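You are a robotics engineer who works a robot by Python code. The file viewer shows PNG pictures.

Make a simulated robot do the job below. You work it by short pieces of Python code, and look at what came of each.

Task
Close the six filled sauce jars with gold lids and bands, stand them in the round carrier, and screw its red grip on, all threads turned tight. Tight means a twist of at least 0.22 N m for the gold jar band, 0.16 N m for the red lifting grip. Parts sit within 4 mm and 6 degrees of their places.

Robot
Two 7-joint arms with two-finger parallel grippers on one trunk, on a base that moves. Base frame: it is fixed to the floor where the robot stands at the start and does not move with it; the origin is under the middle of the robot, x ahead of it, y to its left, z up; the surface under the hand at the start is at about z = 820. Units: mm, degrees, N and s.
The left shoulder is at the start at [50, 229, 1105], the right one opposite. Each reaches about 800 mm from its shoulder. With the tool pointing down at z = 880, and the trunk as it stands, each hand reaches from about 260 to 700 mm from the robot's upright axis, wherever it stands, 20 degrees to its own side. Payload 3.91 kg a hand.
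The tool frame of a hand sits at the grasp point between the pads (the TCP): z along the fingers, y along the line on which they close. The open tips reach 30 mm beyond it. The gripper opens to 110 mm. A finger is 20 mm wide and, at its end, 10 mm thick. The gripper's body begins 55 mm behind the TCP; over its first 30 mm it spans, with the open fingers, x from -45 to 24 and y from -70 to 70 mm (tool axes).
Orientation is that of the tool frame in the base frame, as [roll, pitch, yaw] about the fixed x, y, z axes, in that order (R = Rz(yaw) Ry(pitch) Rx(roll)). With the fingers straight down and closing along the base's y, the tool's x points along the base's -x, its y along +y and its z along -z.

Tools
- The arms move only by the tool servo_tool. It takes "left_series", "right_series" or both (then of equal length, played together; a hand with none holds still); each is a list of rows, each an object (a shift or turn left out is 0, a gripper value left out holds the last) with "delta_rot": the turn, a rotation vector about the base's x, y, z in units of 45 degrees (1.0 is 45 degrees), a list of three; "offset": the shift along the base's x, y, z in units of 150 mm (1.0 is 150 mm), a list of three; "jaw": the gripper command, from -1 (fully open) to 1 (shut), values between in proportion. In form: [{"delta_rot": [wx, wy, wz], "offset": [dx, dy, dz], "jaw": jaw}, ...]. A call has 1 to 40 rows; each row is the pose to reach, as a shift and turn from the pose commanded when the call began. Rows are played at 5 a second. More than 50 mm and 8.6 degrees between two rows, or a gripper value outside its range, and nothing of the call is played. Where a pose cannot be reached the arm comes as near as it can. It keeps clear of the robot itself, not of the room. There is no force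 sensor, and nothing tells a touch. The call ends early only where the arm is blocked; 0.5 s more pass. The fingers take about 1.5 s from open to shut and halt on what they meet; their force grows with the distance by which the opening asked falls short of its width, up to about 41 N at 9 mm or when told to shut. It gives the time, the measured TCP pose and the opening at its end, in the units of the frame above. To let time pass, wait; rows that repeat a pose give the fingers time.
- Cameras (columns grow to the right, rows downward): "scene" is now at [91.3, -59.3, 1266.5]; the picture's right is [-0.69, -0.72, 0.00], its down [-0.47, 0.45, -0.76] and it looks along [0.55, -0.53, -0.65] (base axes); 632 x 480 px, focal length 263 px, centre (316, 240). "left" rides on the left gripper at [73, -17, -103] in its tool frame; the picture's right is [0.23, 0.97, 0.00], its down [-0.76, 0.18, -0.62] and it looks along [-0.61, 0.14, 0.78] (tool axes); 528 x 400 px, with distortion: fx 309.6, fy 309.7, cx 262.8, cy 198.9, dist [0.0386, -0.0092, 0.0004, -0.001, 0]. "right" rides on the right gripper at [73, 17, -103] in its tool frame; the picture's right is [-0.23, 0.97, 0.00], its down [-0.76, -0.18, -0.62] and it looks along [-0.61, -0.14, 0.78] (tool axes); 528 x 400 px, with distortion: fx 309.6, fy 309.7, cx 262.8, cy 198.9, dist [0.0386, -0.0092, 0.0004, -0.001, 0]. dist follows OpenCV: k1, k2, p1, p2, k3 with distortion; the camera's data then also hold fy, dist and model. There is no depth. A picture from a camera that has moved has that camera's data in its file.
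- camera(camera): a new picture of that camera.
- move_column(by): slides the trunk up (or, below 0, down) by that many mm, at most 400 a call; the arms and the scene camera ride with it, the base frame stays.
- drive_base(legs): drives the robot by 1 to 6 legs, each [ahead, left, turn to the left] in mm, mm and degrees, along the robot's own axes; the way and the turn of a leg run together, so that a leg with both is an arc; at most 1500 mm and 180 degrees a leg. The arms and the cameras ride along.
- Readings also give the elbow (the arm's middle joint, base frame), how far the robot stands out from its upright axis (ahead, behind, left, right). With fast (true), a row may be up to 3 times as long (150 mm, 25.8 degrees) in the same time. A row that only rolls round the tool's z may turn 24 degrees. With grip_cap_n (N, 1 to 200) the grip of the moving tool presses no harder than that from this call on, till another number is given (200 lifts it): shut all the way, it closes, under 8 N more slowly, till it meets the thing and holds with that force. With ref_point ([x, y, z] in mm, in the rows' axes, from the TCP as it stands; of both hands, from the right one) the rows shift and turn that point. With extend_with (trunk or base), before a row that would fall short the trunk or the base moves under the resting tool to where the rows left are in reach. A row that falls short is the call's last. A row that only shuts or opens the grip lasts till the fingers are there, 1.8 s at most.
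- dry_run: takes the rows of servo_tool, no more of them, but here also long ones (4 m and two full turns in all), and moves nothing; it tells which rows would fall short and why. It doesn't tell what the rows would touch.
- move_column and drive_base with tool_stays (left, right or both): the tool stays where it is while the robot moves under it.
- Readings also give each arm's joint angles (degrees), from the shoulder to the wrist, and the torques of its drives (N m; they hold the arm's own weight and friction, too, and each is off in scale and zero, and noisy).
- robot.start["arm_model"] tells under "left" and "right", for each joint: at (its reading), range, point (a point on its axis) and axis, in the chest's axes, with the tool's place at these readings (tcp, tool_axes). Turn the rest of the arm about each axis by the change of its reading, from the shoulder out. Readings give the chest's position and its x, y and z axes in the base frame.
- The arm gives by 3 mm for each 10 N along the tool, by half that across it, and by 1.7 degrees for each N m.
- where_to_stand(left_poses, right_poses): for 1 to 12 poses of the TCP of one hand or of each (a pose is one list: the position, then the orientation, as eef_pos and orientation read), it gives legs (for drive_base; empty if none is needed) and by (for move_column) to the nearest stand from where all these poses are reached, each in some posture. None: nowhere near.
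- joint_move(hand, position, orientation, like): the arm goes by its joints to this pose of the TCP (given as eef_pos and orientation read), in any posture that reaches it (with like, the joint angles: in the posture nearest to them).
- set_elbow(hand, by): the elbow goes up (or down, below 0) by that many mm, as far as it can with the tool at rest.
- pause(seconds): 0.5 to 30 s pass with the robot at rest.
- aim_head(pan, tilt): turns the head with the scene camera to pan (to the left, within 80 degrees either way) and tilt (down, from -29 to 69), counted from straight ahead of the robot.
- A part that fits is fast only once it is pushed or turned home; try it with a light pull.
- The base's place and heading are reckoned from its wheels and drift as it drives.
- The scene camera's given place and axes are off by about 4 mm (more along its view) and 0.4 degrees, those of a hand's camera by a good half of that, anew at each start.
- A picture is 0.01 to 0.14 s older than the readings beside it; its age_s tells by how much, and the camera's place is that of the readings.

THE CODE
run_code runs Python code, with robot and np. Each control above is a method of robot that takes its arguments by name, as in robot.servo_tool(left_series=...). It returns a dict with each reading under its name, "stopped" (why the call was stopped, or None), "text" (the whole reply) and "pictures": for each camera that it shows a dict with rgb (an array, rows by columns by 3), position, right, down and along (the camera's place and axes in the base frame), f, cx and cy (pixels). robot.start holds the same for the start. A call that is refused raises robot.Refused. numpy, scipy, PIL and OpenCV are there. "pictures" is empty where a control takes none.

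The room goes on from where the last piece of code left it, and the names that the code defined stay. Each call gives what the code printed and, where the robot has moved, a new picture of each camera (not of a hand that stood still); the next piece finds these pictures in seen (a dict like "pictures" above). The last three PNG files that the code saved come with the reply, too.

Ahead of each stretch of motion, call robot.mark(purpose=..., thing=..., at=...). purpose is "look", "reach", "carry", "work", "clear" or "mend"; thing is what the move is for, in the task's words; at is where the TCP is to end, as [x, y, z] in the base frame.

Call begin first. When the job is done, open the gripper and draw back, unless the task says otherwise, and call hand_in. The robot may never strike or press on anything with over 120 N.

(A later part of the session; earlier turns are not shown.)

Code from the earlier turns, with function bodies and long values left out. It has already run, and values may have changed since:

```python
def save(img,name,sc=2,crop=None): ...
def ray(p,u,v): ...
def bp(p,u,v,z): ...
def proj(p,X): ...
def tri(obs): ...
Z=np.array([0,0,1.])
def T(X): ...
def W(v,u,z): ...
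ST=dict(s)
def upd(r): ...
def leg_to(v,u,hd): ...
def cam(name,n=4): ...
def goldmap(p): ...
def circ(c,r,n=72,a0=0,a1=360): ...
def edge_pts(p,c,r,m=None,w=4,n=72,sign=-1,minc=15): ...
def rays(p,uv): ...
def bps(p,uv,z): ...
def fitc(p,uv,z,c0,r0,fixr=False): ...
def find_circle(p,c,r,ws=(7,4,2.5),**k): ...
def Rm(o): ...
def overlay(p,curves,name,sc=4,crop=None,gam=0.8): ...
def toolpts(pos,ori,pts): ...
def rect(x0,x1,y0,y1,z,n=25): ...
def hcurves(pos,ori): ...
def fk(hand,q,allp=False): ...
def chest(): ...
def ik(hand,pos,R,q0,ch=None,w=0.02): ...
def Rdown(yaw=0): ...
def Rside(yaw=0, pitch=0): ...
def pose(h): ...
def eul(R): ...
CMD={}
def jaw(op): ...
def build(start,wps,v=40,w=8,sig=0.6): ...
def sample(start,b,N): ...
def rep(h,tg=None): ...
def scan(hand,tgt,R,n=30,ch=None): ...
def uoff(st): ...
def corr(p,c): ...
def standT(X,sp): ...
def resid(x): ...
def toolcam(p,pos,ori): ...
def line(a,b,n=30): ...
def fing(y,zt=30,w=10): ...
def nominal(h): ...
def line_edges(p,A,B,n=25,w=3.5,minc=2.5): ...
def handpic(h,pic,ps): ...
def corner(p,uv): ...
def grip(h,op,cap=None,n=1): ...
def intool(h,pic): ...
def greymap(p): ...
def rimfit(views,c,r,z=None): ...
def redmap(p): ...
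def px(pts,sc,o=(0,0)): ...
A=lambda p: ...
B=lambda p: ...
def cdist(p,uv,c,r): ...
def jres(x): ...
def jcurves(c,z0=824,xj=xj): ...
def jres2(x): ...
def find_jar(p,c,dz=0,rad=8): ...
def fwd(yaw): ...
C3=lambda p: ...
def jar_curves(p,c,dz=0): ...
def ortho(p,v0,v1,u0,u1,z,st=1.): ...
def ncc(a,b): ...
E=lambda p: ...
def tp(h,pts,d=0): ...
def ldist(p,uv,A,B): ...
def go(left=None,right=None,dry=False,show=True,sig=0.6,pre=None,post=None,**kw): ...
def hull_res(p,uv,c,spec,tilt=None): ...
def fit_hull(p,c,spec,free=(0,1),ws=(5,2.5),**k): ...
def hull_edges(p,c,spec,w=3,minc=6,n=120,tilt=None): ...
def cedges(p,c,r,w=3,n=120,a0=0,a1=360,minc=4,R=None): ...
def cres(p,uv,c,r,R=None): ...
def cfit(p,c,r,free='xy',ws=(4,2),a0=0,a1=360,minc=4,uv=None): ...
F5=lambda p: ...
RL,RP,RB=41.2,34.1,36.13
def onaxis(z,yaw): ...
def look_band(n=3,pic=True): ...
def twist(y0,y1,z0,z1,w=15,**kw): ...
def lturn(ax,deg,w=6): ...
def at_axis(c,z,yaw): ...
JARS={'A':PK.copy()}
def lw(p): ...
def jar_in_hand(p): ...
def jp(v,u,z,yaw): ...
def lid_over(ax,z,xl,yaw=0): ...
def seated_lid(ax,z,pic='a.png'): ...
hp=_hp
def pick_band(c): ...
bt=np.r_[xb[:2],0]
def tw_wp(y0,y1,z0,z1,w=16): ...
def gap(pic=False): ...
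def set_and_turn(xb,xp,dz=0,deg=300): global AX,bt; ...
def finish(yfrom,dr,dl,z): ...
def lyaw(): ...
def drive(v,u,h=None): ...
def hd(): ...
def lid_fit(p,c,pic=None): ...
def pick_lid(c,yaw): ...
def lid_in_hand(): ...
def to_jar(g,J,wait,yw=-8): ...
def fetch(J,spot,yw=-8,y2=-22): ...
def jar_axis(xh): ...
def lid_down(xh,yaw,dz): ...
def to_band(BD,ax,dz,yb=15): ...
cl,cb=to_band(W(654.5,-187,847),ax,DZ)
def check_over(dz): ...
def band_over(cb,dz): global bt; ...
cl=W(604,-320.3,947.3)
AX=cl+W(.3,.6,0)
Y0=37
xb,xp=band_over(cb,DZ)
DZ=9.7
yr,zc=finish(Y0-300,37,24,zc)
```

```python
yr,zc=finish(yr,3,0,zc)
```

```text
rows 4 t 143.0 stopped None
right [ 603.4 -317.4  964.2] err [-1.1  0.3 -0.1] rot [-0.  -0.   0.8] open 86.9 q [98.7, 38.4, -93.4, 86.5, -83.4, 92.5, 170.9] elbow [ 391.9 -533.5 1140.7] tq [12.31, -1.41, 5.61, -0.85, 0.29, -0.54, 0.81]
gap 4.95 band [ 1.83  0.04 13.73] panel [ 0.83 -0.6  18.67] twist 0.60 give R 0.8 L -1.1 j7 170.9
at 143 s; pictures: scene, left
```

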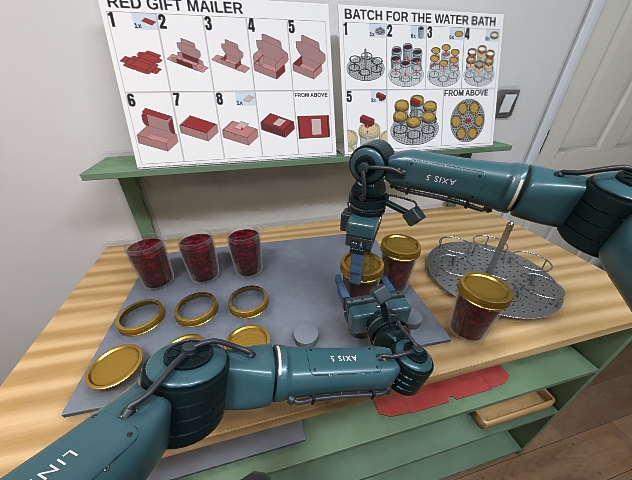

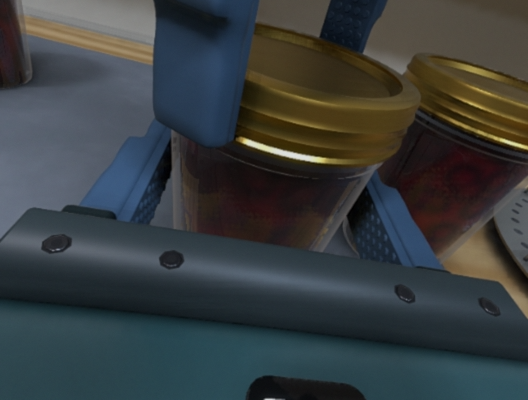

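```python
JARS['C']=np.r_[AX[:2],0];JARS['A']=W(652,-429,0);JARS['B']=W(500,-524,0)
def ryaw():
    return yr
def release(Lwait,Rgoal,lw_yaw=-8):
    pl0=CMD['left'][0];yl=lyaw();pr0=CMD['right'][0];a=T(pl0);lwT=T(Lwait)
    wl=[dict(p=pl0-50*fwd(yl)+Z*3,R=Rside(yl-3),v=24,op=92),dict(p=W(a[0]-100,a[1]+20,922),R=Rside(-12),v=28),dict(p=W(a[0]-108,a[1]*.5+lwT[1]*.5,948),v=40),dict(p=Lwait,R=Rside(lw_yaw),v=36)]
    wr=[dict(p=np.r_[pr0[:2],1022],v=16,op=96),dict(p=np.r_[Rgoal[:2]*.8+pr0[:2]*.2,1022],spin=(-180-yr)*.8,w=8.4),dict(p=Rgoal,spin=(-180-yr)*.2,w=8.4)]
    go(left=wl,right=wr,dry=True)
    robot.mark(purpose='clear',thing='closed sauce jar',at=Rgoal.tolist())
    go(left=wl,right=wr,pre={'left':91,'right':97})
release(W(520,85,955),W(534,-77,985))
robot.mark(purpose='reach',thing='gold lid',at=W(534,-77,875).tolist())
p_=hp('right',3);c=lid_fit(p_,W(534,-77,848.7),'a.png')
```

```text
21 every row is in reach
rows 21 t 148.0 stopped None
left [519.   86.4 955. ] err [-1.   1.4  0. ] rot [-0.   0.2 -0.5] open 91.3 q [83.2, 66.3, -122.3, 139.4, -39.8, -72.4, -67.1] elbow [ 266.2  381.9 1075. ] tq [8.31, 0.74, 6.11, 3.09, -0.87, -0.41, 0.16]
right [533.7 -76.9 984.2] err [-0.3  0.1 -0.8] rot [-0.2 -0.   0.1] open 96.6 q [97.0, 5.5, -86.0, 80.8, -84.0, 95.8, 76.4] elbow [ 444.5 -363.2 1142.3] tq [14.02, 0.48, 5.68, -0.84, -0.23, -0.03, 0.21]
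lid [533.4 -76.9 848.7] 0.34 120 free z [533.8 -76.8 850.1] panel [533.8 -77.3 848. ]
at 148 s; pictures: scene, right, left, a.png
```

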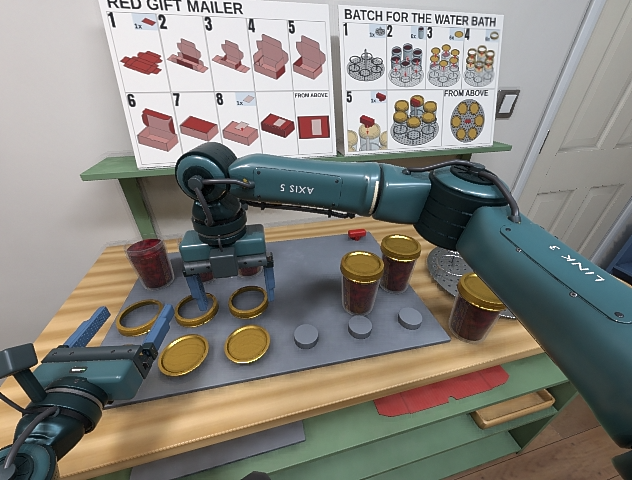

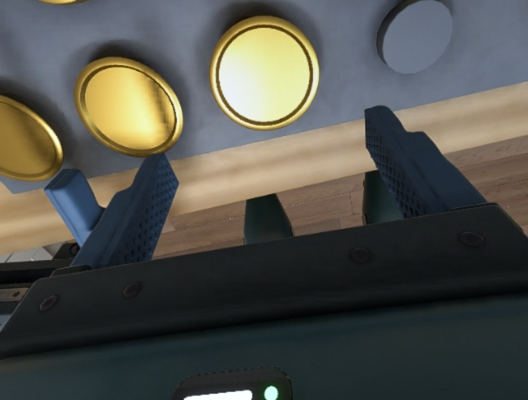

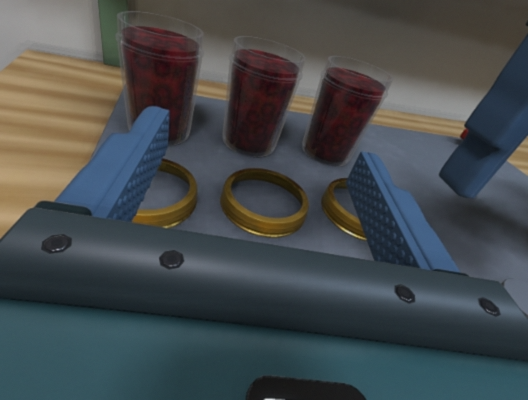

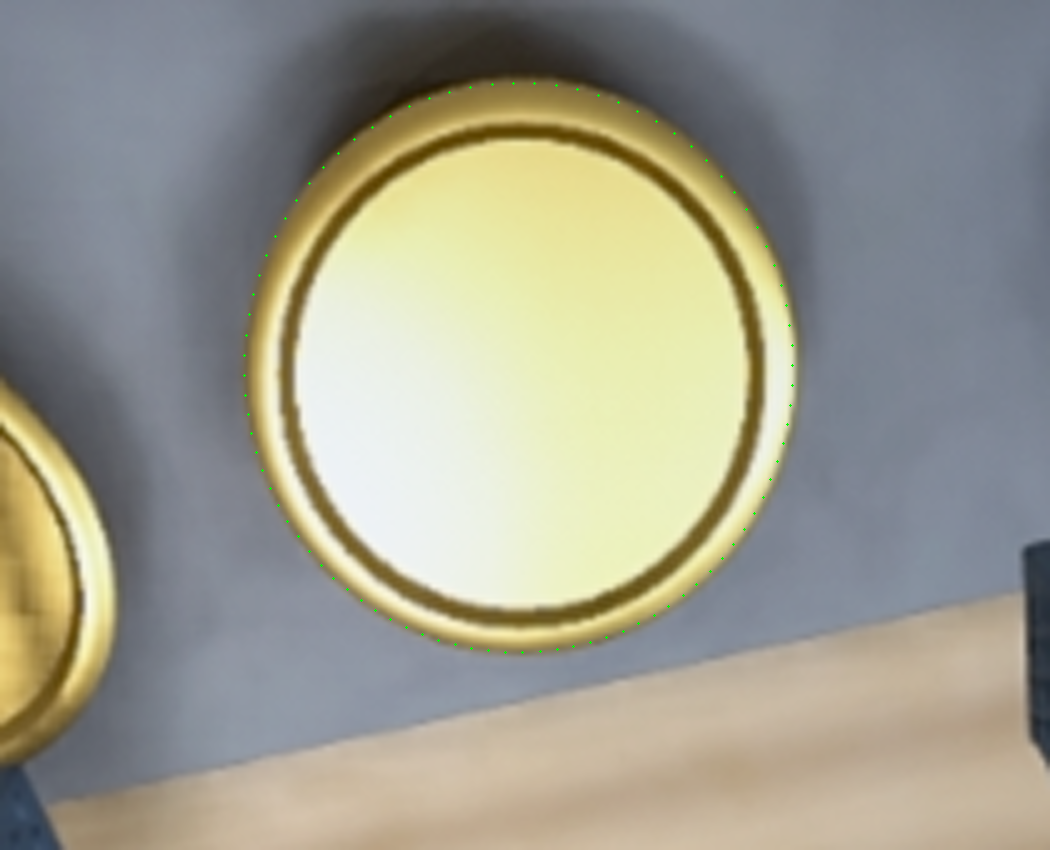

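```python
g=pick_lid(W(533.8,-77.1,0),-180);xl=lid_in_hand()
pl_=hp('left',2);J,sc_=find_jar(pl_,W(783,-76,0),rad=6);print(T(J),sc_)
assert np.linalg.norm(J[:2]-W(783,-76,0)[:2])<9 and sc_>14 and abs(xl[2]-26.5)<1.5
J=to_jar(g,W(783,-76,824),W(590,-262,1065))
```

```text
rows 7 t 151.0 stopped None
right [532.9 -76.2 875. ] err [-0.9  0.9  0. ] rot [-0.1 -0.1  0. ] open 82.5 q [87.1, 5.9, -93.4, 82.1, -92.5, 85.9, 77.2] elbow [ 445.5 -363.4 1088.3] tq [14.37, -0.52, 5.62, 0.04, -0.14, 0.04, 0.24]
lid in hand [ 0.72  0.04 25.47 41.2  -0.2  -0.05] [ 0.55 -0.1  25.98 41.2  -0.16 -0.54] 0.07
[790.2 -75.  824. ] 19.887387034381167
15 every row is in reach
rows 15 t 154.5 stopped None
left [677.8 -60.6 903.5] err [-1.2  0.8  1.5] rot [-0.1  0.1 -0.2] open 91.3 q [77.4, 25.8, -111.7, 97.1, -25.7, -70.2, -63.2] elbow [ 408.6  224.3 1032.6] tq [14.23, -0.25, 7.16, 1.54, -0.85, -0.39, 0.11]
right [ 590.2 -260.6 1065.2] err [0.2 1.4 0.2] rot [-0.1  0.   0. ] open 82.5 q [106.8, 29.7, -87.6, 81.9, -76.8, 102.5, -30.3] elbow [ 404.6 -487.5 1186. ] tq [14.21, -0.76, 5.69, -1.19, -0.21, 0.1, 0.25]
jar [783.1 -76.2 824. ] 19.3
at 154 s; pictures: scene, right, left, a.png
```

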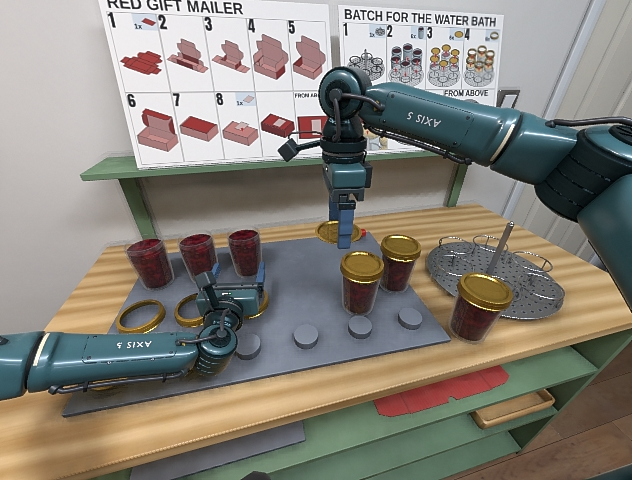

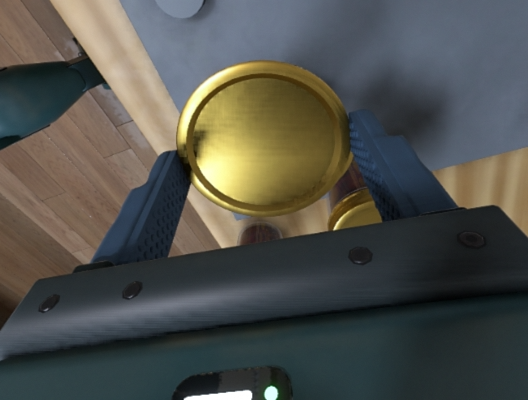

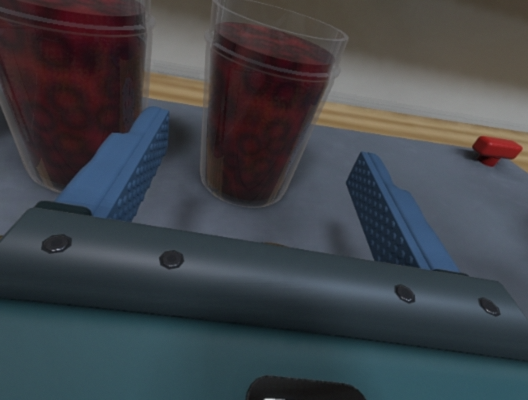

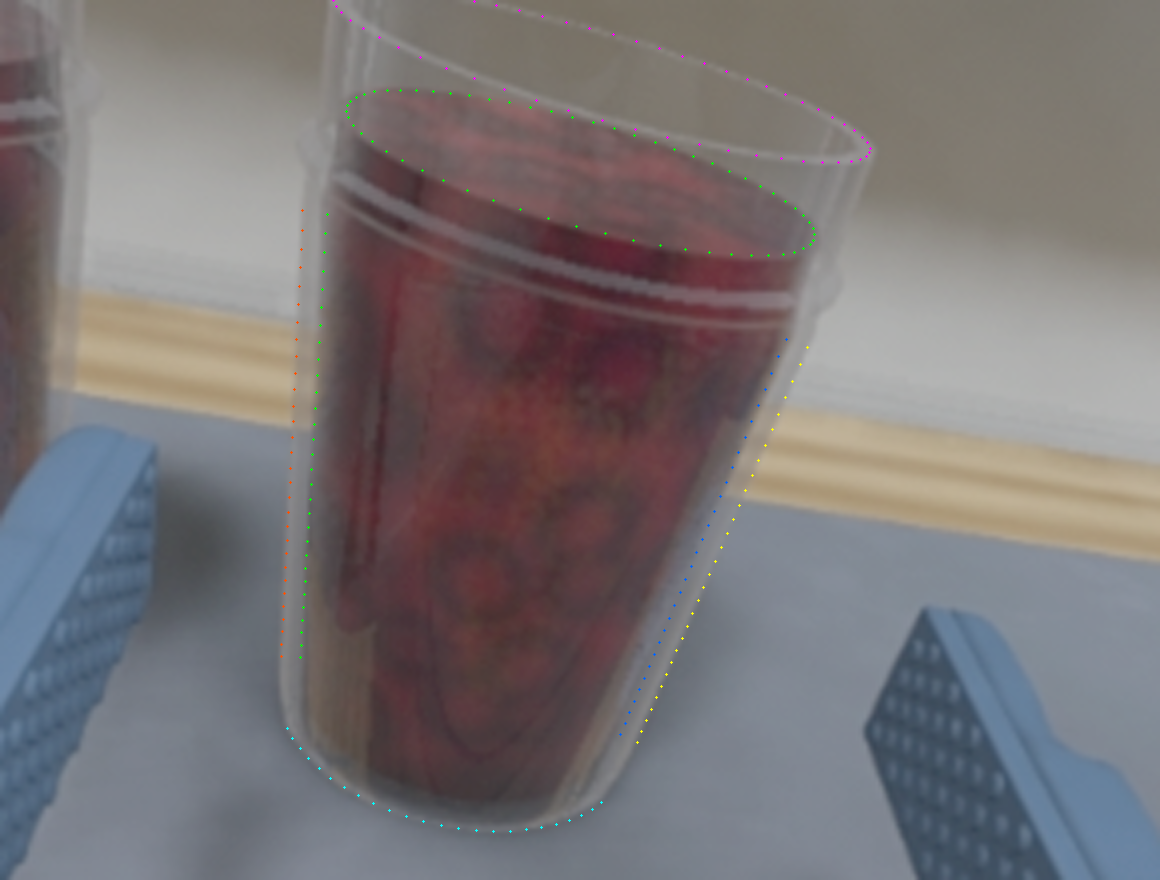

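```python
def fetch(J,spot,yw=-8,y2=-22):
    go(left=[dict(p=J+Z*78-14*fwd(yw),v=20)],post={'left':0})
    x=jar_in_hand(hp('left',3));print('at grasp',x);assert 8<x[0][0]<17 and 77<ST['left_opening']<82
    j=T(J);sp=T(spot);p0=CMD['left'][0]
    wp=[dict(p=p0+Z*20-8*fwd(yw),v=13),dict(jp(j[0]-70,j[1]-8,933,yw-3),v=28),dict(jp(sp[0]+15,sp[1]+35,933,y2),v=30),dict(jp(sp[0],sp[1],922,y2),v=18),dict(jp(sp[0],sp[1],907,y2),v=10),dict(jp(sp[0],sp[1],901.3,y2),v=4)]
    robot.mark(purpose='carry',thing='filled sauce jar',at=wp[-1]['p'].tolist())
    go(left=wp);k=hp('left',3);x=cfit(lw(k),[12.5,0,33.5],36.7,'xyzab',ws=(6,4,2),minc=3);print('at spot',x,jar_in_hand(k));return x[0]
xh=fetch(J,W(605,-204,0))
ax=lid_down(xh,-80,DZ)
```

```text
rows 7 t 157.2 stopped None
left [768.6 -73.1 902.1] err [-0.7  1.2  0.1] rot [-0.1  0.1 -0.3] open 79.1 q [77.6, 16.3, -109.6, 72.7, -24.6, -55.0, -58.3] elbow [ 423.7  174.3 1032.6] tq [16.36, -0.25, 6.8, 0.55, -0.75, -0.47, 0.15]
at grasp (array([11.6 , -0.18, 33.29, 36.7 ,  0.  ,  0.  ]), 0.11357789352746295, 119)
rows 16 t 160.6 stopped None
left [ 591.7 -198.5  902.4] err [-1.3  0.6  1.1] rot [-0.1 -0.1 -0.2] open 79.1 q [75.4, 11.5, -112.9, 101.2, -26.7, -75.0, -67.6] elbow [ 424.9  149.4 1019.6] tq [15.32, -1.34, 8.81, 2.65, -1.87, -0.78, 0.17]
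at spot (array([11.17, -0.27, 33.42, 36.7 ,  0.22, -0.2 ]), 0.09514004844588086, 120) (array([10.84, -0.04, 33.56, 36.7 ,  0.  ,  0.  ]), 0.18844204646754648, 120)
lid in hand [ 0.54  0.15 25.43 41.2   0.42  0.5 ] [ 0.36  0.06 25.89 41.2   0.55  0.15] 0.11
axis [ 603.7 -203.3  901.3]
rows 9 t 162.5 stopped None
right [ 603.6 -202.7  978.9] err [-0.1  1.1 -0.1] rot [ 0.  -0.3  0. ] open 82.5 q [98.1, 21.8, -90.2, 79.5, -83.3, 93.9, -41.4] elbow [ 428.9 -449.3 1144.1] tq [14.43, -0.33, 5.38, -1.15, -0.23, -0.07, 0.06]
at 163 s; pictures: scene, right, left, a.png
```

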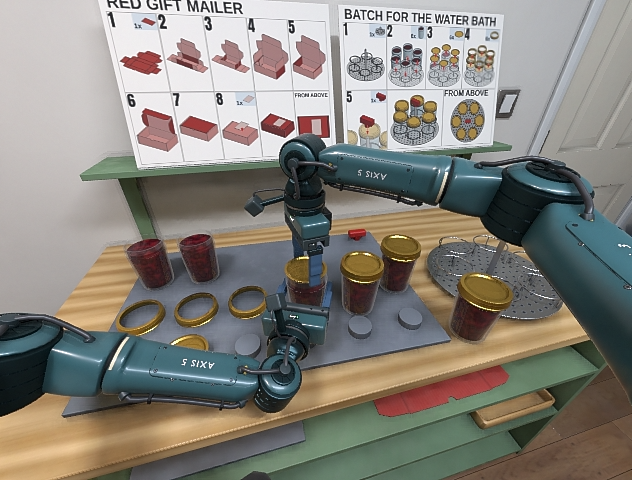

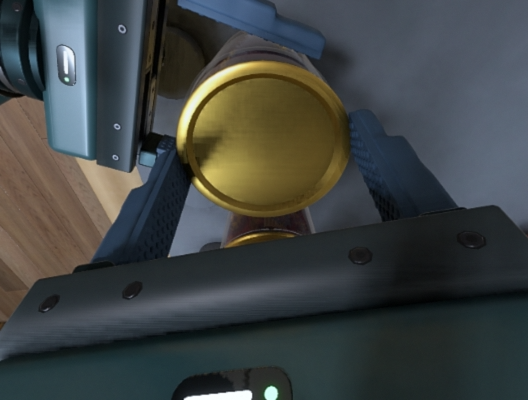

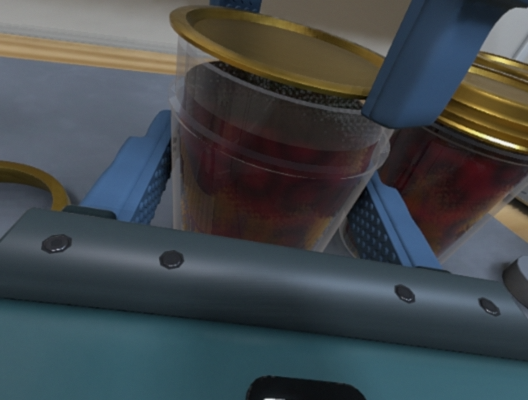

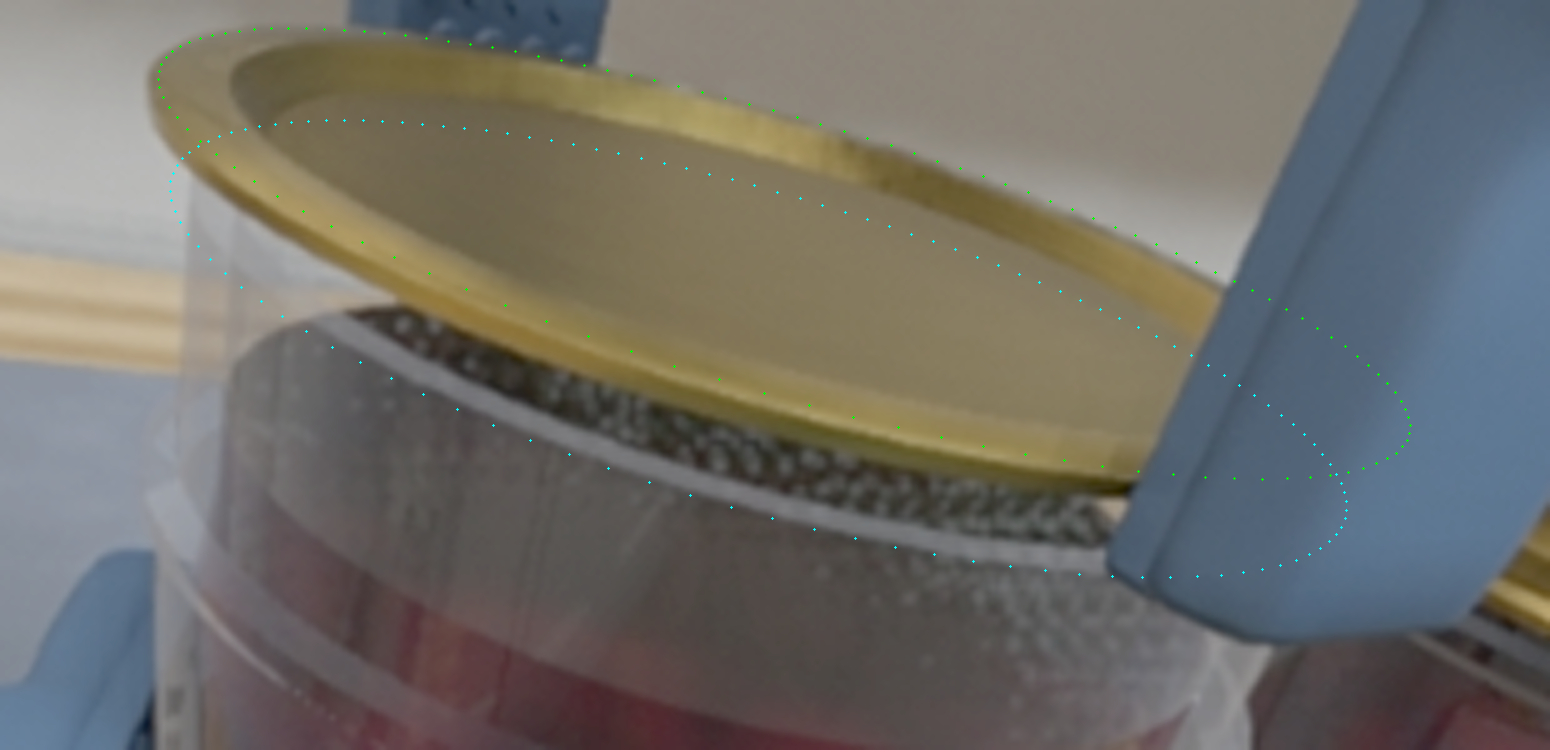

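```python
go(left=[dict(p=CMD['left'][0]-Z*.7,v=2)],right=[dict(p=CMD['right'][0]+W(-.3,-.9,-2),v=3)],sig=.3)
cl,cb=to_band(W(654.5,-75.5,847),ax,DZ)
```

```text
rows 2 t 163.1 stopped None
left [ 591.6 -198.5  902.3] err [-1.3  0.6  1.7] rot [-0.  -0.1 -0.1] open 79.1 q [75.3, 11.4, -112.9, 101.1, -26.7, -74.9, -67.6] elbow [ 424.9  149.4 1019.6] tq [13.99, -1.1, 7.3, 2.34, -1.22, -0.63, 0.16]
right [ 603.1 -202.9  978.8] err [-0.3  1.8  1.8] rot [ 0.1 -0.3  0. ] open 82.5 q [98.0, 21.9, -90.2, 79.5, -83.3, 93.8, -41.4] elbow [ 428.9 -449.3 1144.1] tq [12.78, 0.62, 4.51, -0.83, -0.19, 0.22, 0.21]
17 every row is in reach
rows 17 t 167.3 stopped None
right [654.2 -75.6 931. ] err [-0.3 -0.1  0. ] rot [ 0.1  0.1 -0.1] open 100.5 q [91.9, -8.7, -90.2, 38.7, -88.3, 91.2, -146.8] elbow [ 439.4 -285.9 1114.2] tq [15.91, 0.16, 3.63, -0.63, -0.15, -0.02, 0.24]
seated lid [ 603.2 -203.8  947.9] tilt [0.32 0.02] res 0.28 130
band [655.5 -76.4 847. ] 0.11 [655.3 -76.4 847.5] 0.05
at 167 s; pictures: scene, right, left, a.png, b.png
```

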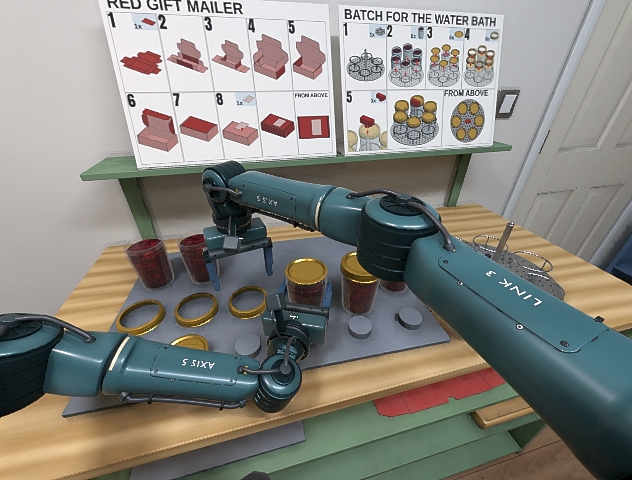

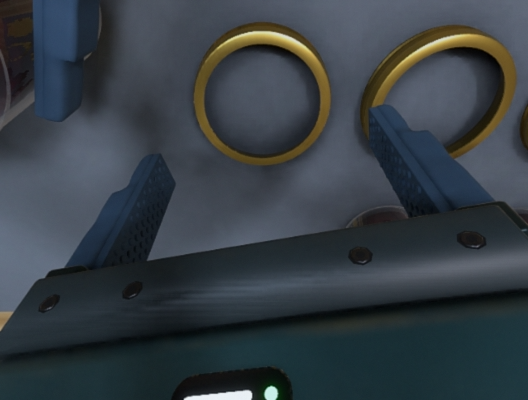

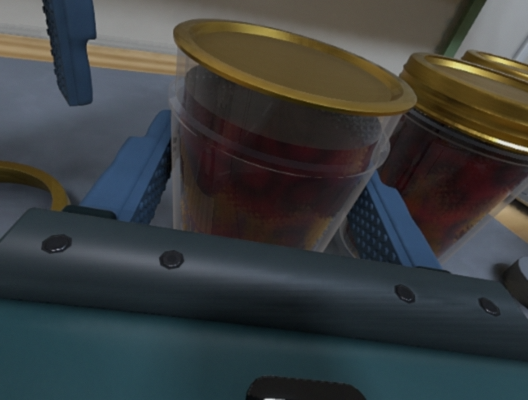

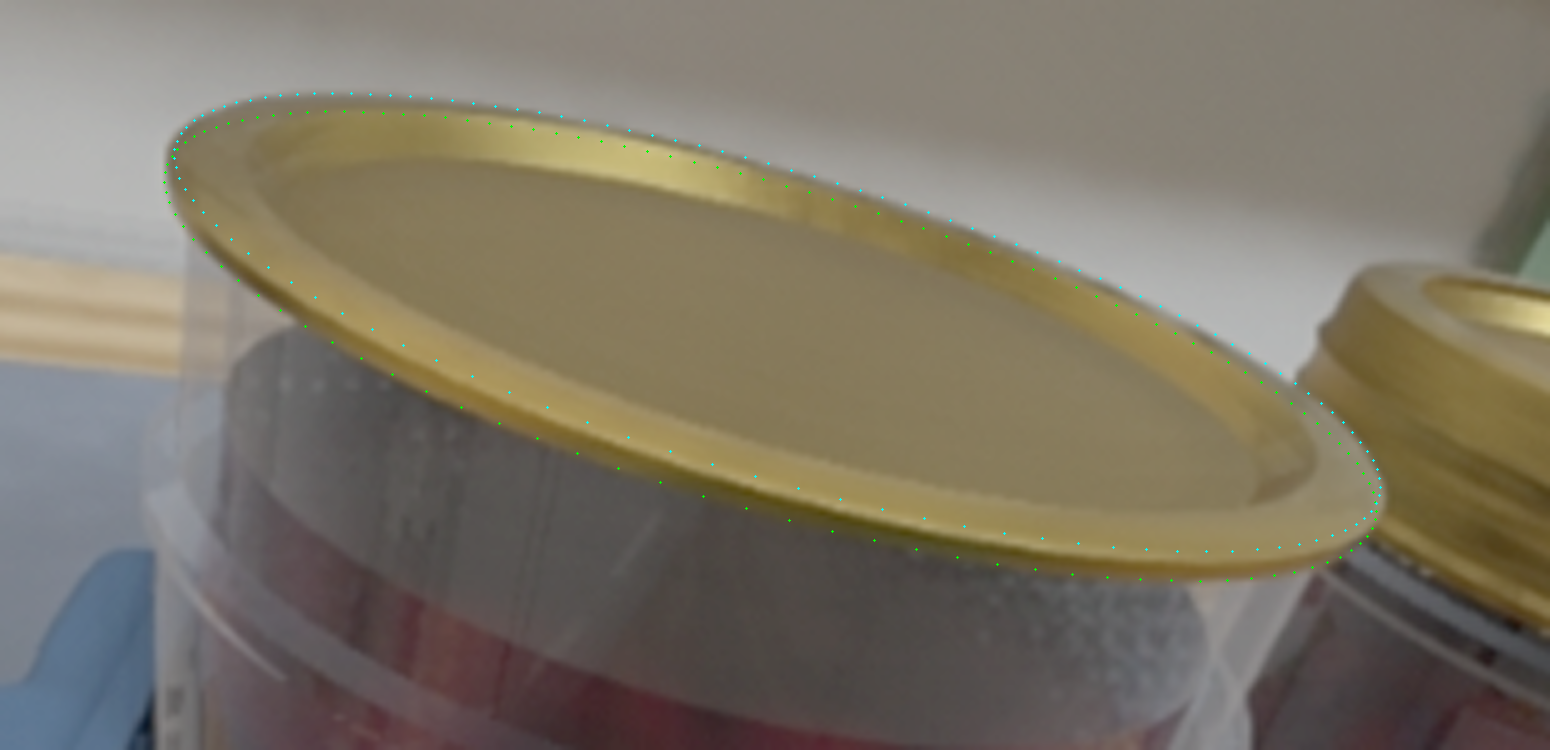

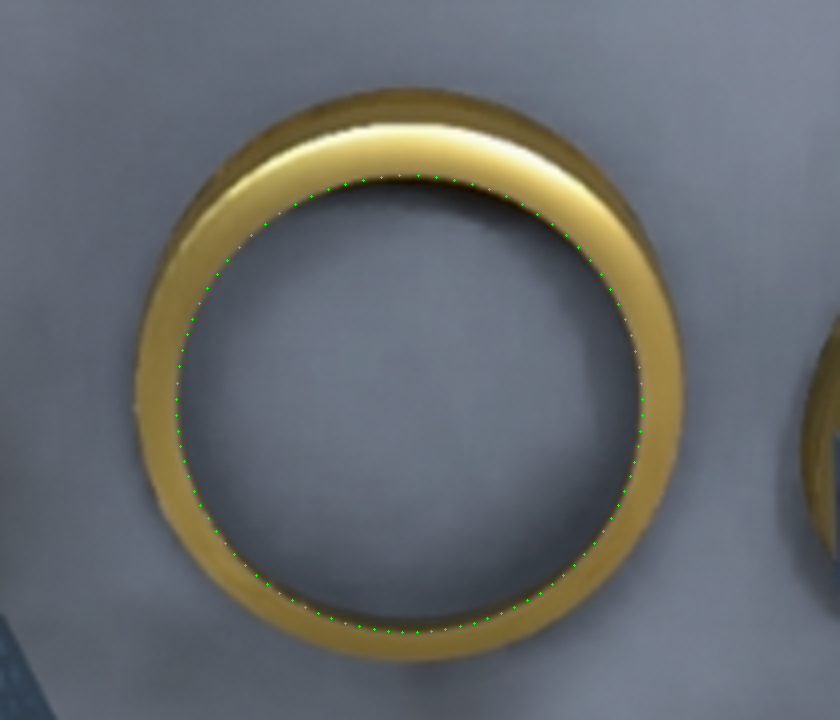

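```python
AX=cl+W(-.2,1.2,0);Y0=47
xb,xp=band_over(cb,DZ)
```

```text
4 every row is in reach
rows 6 t 169.7 stopped None
right [653.5 -76.1 860.7] err [-1.9  0.4 -1.3] rot [ 0.1  0.2 -0.2] open 87.2 q [85.3, -9.4, -93.0, 36.8, -90.8, 85.0, -147.7] elbow [ 436.  -281.1 1077.8] tq [16.22, -0.76, 3.13, -0.34, -0.11, 0.12, 0.23]
band in hand [ 1.24  0.01 14.99 36.13  0.03  0.13] 0.05
rows 13 t 172.7 stopped None
right [ 602.7 -201.5  986.2] err [-1.1  0.2 -0.5] rot [ 0.2  0.1 -0.1] open 87.3 q [96.1, 21.2, -85.9, 78.6, -85.4, 97.3, -168.3] elbow [ 428.5 -447.4 1136.1] tq [15.11, -0.05, 5.84, -0.72, -0.18, 0.0, 0.28]
band [ 1.11 -0.02 15.08 36.13  0.28 -0.47] panel [ 1.47 -0.06 39.44 34.1   0.    0.  ] 0.07 expected z 40.2 offset [ 0.36 -0.04]
at 173 s; pictures: scene, right, a.png, b.png
```

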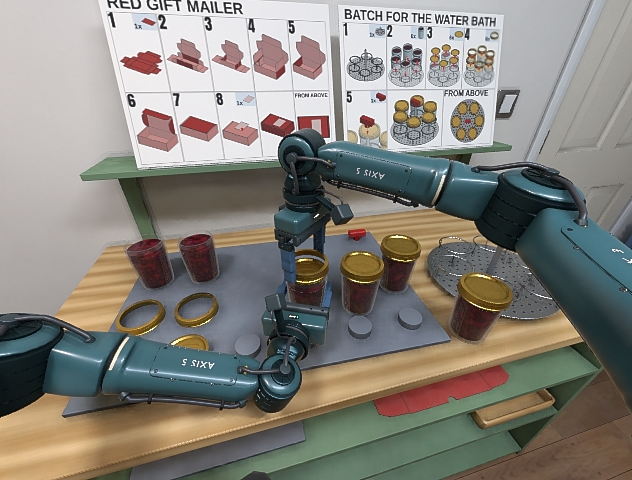

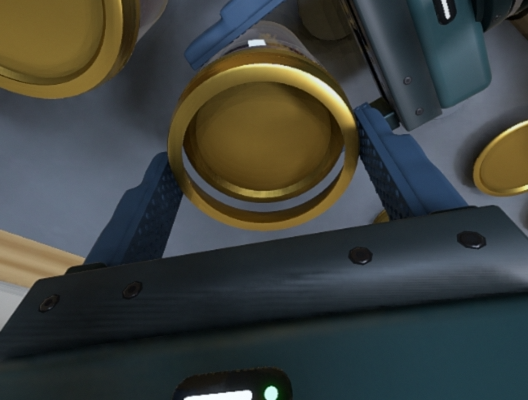

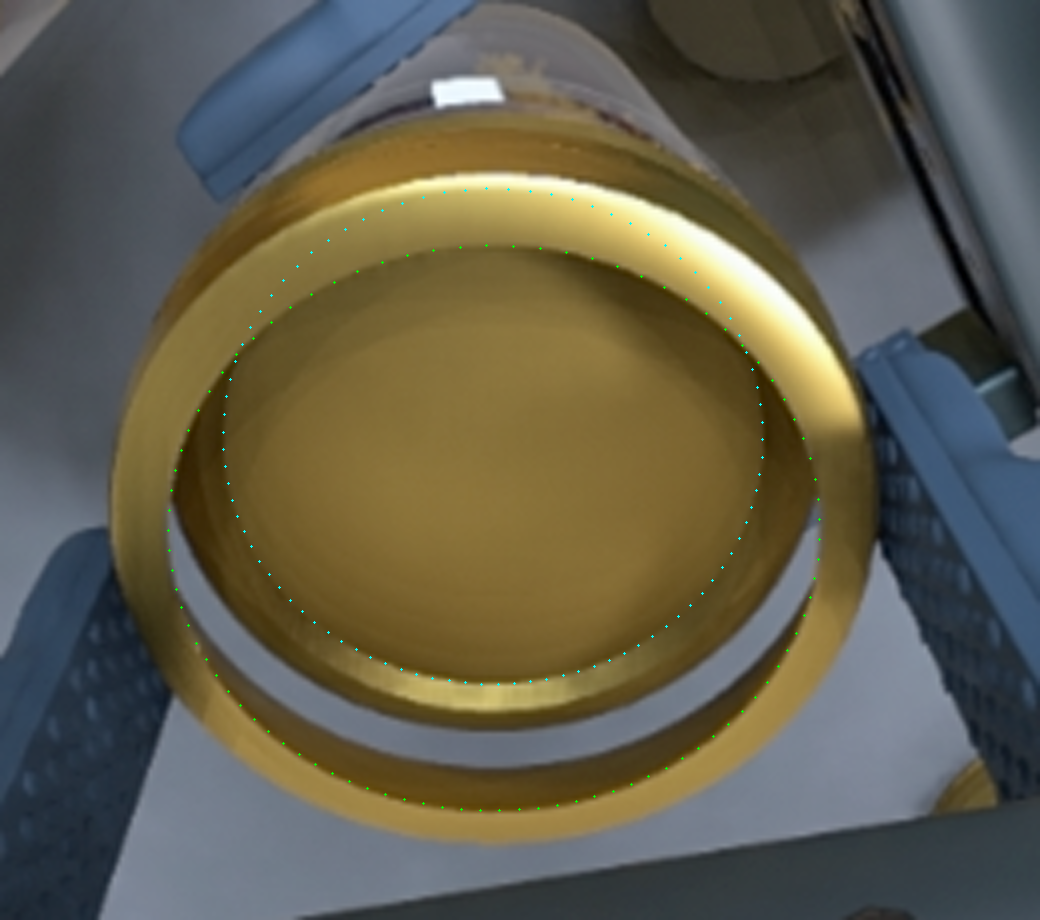

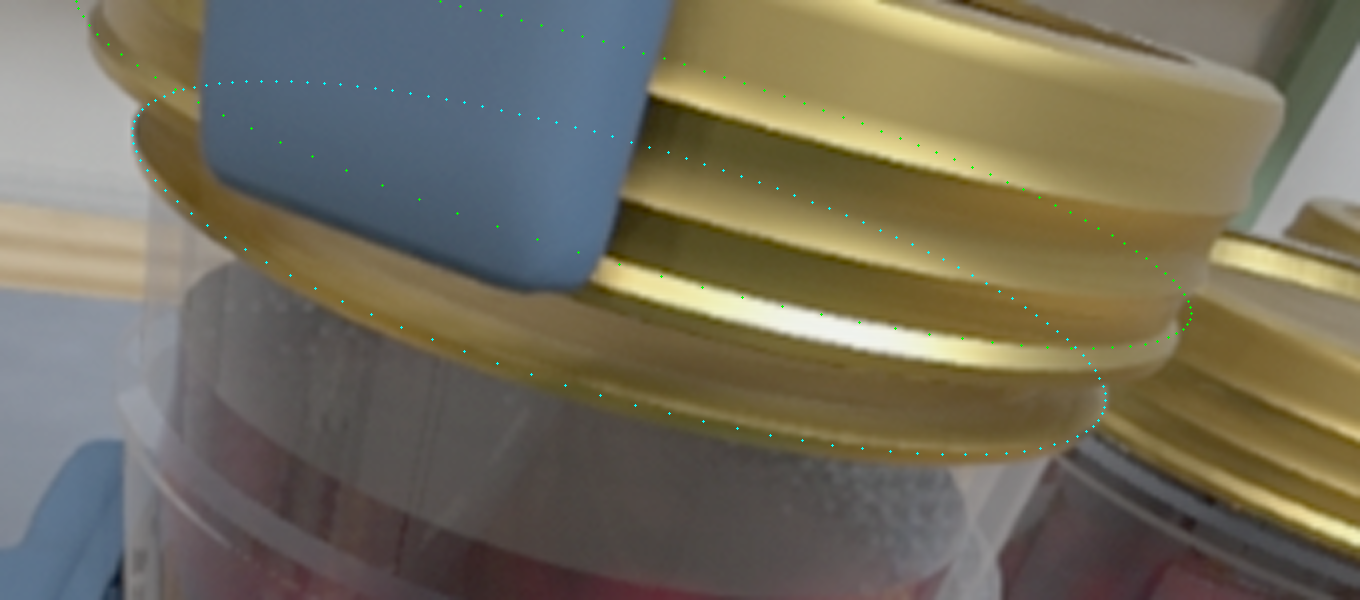

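```python
import inspect
zc=set_and_turn(xb,xp,DZ)
print(zc)
```

```text
rows 26 t 178.4 stopped None
right [ 602.  -201.7  967.2] err [-0.7  0.2  1.7] rot [ 0.   0.1 -0. ] open 87.3 q [101.4, 21.4, -97.1, 79.8, -78.9, 89.1, 131.2] elbow [ 426.7 -445.3 1158.3] tq [13.45, 0.12, 4.21, -1.43, -0.17, -0.11, 0.28]
gap 5.05 band [ 1.27 -0.06 14.83] panel [ 1.2  -0.22 19.88] twist 0.07 give R -0.0 L -0.2 j7 131.2
965.4838430041468
at 178 s; pictures: scene, right, left
```

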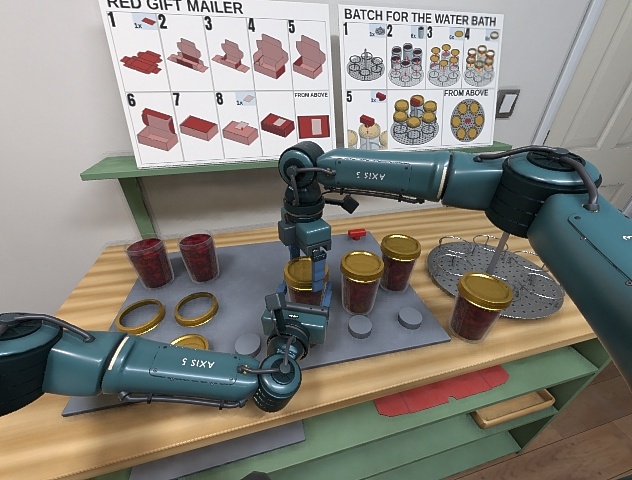

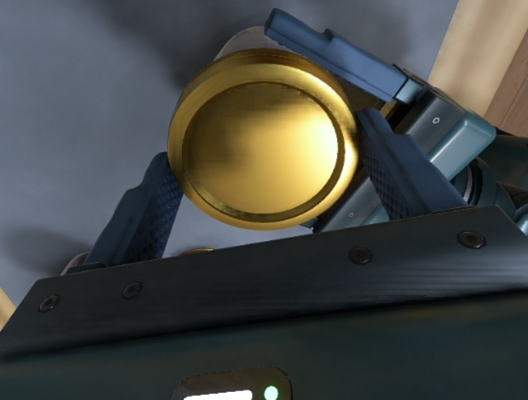

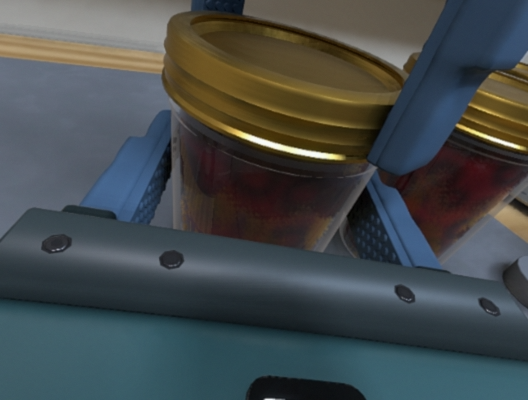

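```python
yr,zc=finish(Y0-300,37,26,zc)
```

```text
rows 7 t 180.3 stopped None
left [ 591.7 -203.7  901.9] err [-0.2  0.3  1.3] rot [-0.2 -0.2 -1.2] open 79.1 q [68.8, -2.2, -106.7, 89.2, -19.5, -99.3, -74.8] elbow [416.8  74.7 985.2] tq [11.08, -2.63, 5.91, 1.74, -0.47, -0.63, 0.17]
right [ 603.  -202.   965.8] err [-0.3 -0.2  0.8] rot [0.1 0.1 0.6] open 86.8 q [102.3, 21.3, -98.9, 79.6, -77.8, 87.8, 167.3] elbow [ 425.7 -444.8 1162.7] tq [14.12, 0.16, 5.06, -2.63, -0.39, -0.2, 0.57]
gap 4.64 band [ 1.28  0.04 14.06] panel [ 0.84 -0.15 18.7 ] twist 0.36 give R 0.6 L -1.2 j7 167.3
at 180 s; pictures: scene, right, left
```

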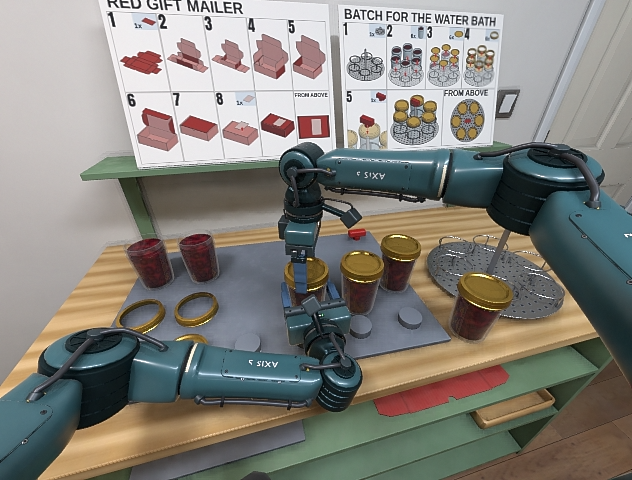

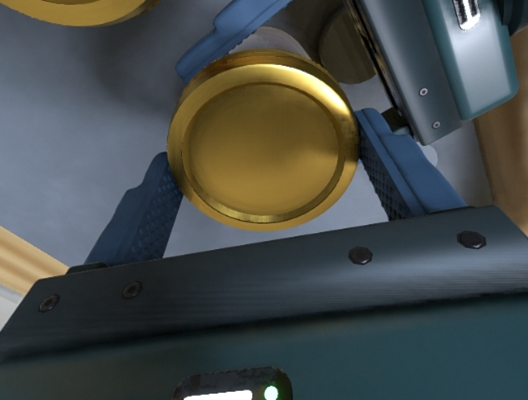

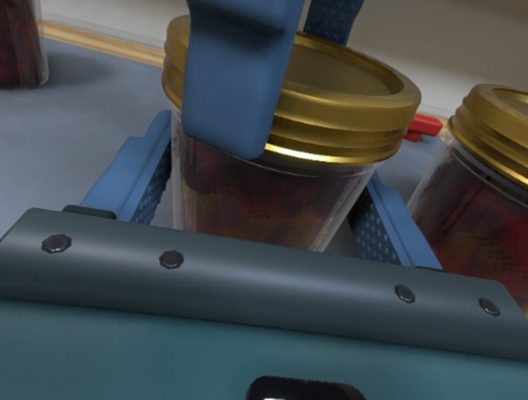

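```python
yr,zc=finish(yr,2.2,0,zc)
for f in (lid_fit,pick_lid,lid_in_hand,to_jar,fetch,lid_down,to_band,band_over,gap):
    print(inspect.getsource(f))
```

```text
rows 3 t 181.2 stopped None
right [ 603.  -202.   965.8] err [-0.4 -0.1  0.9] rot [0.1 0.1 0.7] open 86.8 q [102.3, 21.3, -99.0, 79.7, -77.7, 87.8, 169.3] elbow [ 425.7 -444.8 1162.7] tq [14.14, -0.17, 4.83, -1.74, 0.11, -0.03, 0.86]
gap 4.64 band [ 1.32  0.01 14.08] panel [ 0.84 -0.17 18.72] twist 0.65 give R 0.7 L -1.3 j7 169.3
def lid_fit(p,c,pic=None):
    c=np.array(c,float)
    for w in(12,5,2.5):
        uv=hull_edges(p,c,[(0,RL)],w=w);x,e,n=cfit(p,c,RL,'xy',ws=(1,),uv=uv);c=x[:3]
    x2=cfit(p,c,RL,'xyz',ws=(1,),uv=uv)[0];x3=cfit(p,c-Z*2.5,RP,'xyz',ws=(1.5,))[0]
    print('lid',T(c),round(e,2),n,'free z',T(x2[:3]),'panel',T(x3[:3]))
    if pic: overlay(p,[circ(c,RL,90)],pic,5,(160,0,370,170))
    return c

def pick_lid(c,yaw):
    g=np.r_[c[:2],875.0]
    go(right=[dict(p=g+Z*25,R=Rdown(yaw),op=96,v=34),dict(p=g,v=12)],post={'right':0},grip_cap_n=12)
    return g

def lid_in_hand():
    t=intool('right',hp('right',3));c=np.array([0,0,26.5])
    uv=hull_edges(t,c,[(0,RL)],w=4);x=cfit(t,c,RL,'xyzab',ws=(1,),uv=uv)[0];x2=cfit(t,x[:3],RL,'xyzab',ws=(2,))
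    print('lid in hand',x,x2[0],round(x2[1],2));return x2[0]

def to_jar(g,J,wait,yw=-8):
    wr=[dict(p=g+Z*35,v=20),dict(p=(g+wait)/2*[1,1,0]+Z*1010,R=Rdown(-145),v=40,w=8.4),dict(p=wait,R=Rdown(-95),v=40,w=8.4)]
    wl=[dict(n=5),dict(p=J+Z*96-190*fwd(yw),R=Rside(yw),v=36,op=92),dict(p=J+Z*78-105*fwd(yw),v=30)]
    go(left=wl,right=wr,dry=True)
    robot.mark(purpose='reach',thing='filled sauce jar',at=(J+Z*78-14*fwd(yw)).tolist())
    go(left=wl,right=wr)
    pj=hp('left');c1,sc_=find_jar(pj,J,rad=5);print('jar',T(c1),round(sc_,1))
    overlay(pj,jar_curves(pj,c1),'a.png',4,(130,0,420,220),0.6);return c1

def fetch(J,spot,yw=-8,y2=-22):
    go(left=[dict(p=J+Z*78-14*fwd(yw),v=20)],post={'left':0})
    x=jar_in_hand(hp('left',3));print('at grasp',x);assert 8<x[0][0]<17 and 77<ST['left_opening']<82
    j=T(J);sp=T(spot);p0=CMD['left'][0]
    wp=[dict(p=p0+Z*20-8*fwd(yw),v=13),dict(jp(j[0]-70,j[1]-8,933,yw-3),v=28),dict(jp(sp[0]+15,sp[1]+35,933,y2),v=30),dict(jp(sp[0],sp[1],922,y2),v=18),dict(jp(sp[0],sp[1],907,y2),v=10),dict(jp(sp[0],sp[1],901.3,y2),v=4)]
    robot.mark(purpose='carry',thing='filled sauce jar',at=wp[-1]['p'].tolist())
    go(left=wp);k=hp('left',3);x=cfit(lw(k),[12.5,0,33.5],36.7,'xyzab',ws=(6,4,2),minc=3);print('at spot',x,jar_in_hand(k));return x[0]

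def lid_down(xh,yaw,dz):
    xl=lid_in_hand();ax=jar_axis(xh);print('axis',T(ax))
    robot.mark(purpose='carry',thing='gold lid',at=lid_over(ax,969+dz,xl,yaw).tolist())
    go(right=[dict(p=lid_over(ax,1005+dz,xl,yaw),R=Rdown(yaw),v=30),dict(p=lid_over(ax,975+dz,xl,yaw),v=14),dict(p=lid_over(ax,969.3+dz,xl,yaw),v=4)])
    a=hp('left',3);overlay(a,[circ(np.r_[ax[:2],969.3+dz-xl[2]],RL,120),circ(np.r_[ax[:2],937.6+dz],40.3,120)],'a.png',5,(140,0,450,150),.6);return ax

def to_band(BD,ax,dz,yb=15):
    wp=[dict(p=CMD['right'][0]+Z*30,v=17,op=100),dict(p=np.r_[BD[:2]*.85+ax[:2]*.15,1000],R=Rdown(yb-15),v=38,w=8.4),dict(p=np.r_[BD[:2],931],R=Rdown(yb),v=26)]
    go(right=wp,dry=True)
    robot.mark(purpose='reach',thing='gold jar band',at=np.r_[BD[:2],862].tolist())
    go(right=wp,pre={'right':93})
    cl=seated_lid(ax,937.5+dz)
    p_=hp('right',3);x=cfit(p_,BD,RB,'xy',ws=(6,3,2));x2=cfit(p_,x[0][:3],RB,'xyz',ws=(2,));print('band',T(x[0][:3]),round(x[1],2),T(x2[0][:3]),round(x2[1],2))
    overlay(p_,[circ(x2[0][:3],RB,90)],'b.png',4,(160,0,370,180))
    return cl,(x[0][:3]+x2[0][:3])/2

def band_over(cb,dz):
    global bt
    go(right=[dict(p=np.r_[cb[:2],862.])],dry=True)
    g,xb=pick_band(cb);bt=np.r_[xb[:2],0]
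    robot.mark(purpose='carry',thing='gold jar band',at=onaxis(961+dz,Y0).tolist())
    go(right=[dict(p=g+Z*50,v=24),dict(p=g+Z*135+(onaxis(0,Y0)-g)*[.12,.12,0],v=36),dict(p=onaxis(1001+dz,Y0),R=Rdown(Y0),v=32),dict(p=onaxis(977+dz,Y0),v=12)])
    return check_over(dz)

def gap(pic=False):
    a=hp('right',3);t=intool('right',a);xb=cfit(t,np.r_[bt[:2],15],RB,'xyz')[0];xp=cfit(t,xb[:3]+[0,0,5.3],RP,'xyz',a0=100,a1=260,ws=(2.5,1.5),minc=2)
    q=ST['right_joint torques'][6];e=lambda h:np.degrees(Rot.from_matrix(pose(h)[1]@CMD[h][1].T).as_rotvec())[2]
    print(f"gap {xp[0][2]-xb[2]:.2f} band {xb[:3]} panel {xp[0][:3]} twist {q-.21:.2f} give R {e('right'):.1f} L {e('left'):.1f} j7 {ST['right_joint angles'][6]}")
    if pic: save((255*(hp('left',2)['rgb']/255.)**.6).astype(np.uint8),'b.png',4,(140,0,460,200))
at 181 s; pictures: scene
```

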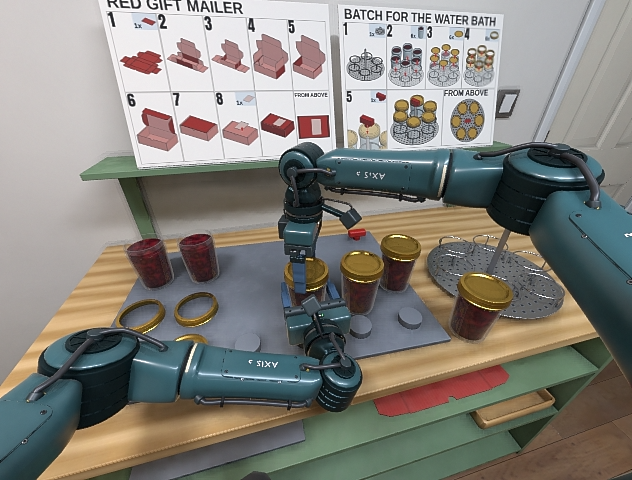

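```python
JARS['D']=np.r_[AX[:2],829.];print({k:T(v) if np.ndim(v)==1 else v for k,v in JARS.items()})
release(W(524,-29,955),W(536,-189,990))
robot.mark(purpose='reach',thing='gold lid',at=W(532,35,990).tolist())
drive(80,94)
p_=hp('right',3); c=lid_fit(p_,W(532,35,848.7),'a.png')
```

```text
{'A': array([ 652., -429.,    0.]), 'B': array([ 500., -524.,    0.]), 'C': array([ 604. , -318.5,    0. ]), 'D': array([ 603. , -202.9,  829. ])}
19 every row is in reach
rows 19 t 185.9 stopped None
left [523.6 -27.7 955.3] err [-0.4  1.3  0.3] rot [ 0.   0.2 -0.3] open 91.1 q [82.1, 37.2, -118.2, 134.8, -27.2, -94.4, -71.9] elbow [ 383.   279.4 1054.9] tq [11.27, 0.48, 5.71, 3.08, -1.03, -0.25, 0.18]
right [ 536.1 -188.4  990.3] err [0.1 0.6 0.3] rot [-0.2  0.2 -0. ] open 96.7 q [101.0, 25.0, -90.0, 95.4, -79.6, 94.0, 71.5] elbow [ 421.5 -463.1 1155. ] tq [13.53, 0.15, 5.58, -1.38, -0.21, 0.03, 0.1]
leg [ -1.4 223.8   0. ] base [ 79.8 100.7   0. ] -23.1 None 188.5
left [519.2 197.9 955.1] err [-0.3 -3.8  0.1] rot [ 0.   0.2 -0.5] open 91.1 q [82.1, 37.2, -118.2, 134.8, -27.2, -94.4, -72.0] elbow [ 379.3  506.1 1058.6] tq [10.6, -0.22, 6.02, 2.59, -0.93, -0.39, 0.11]
right [532.5  36.  990.7] err [ 1.  -5.8  0.7] rot [-0.2  0.2  0. ] open 96.7 q [101.0, 25.0, -90.0, 95.4, -79.6, 94.0, 71.5] elbow [ 417.2 -237.6 1155.3] tq [13.61, -0.22, 6.05, -1.1, -0.17, -0.01, 0.19]
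lid [532.6  43.9 848.7] 0.33 120 free z [532.9  43.9 850. ] panel [532.9  43.5 848. ]
at 189 s; pictures: scene, right, left, a.png
```

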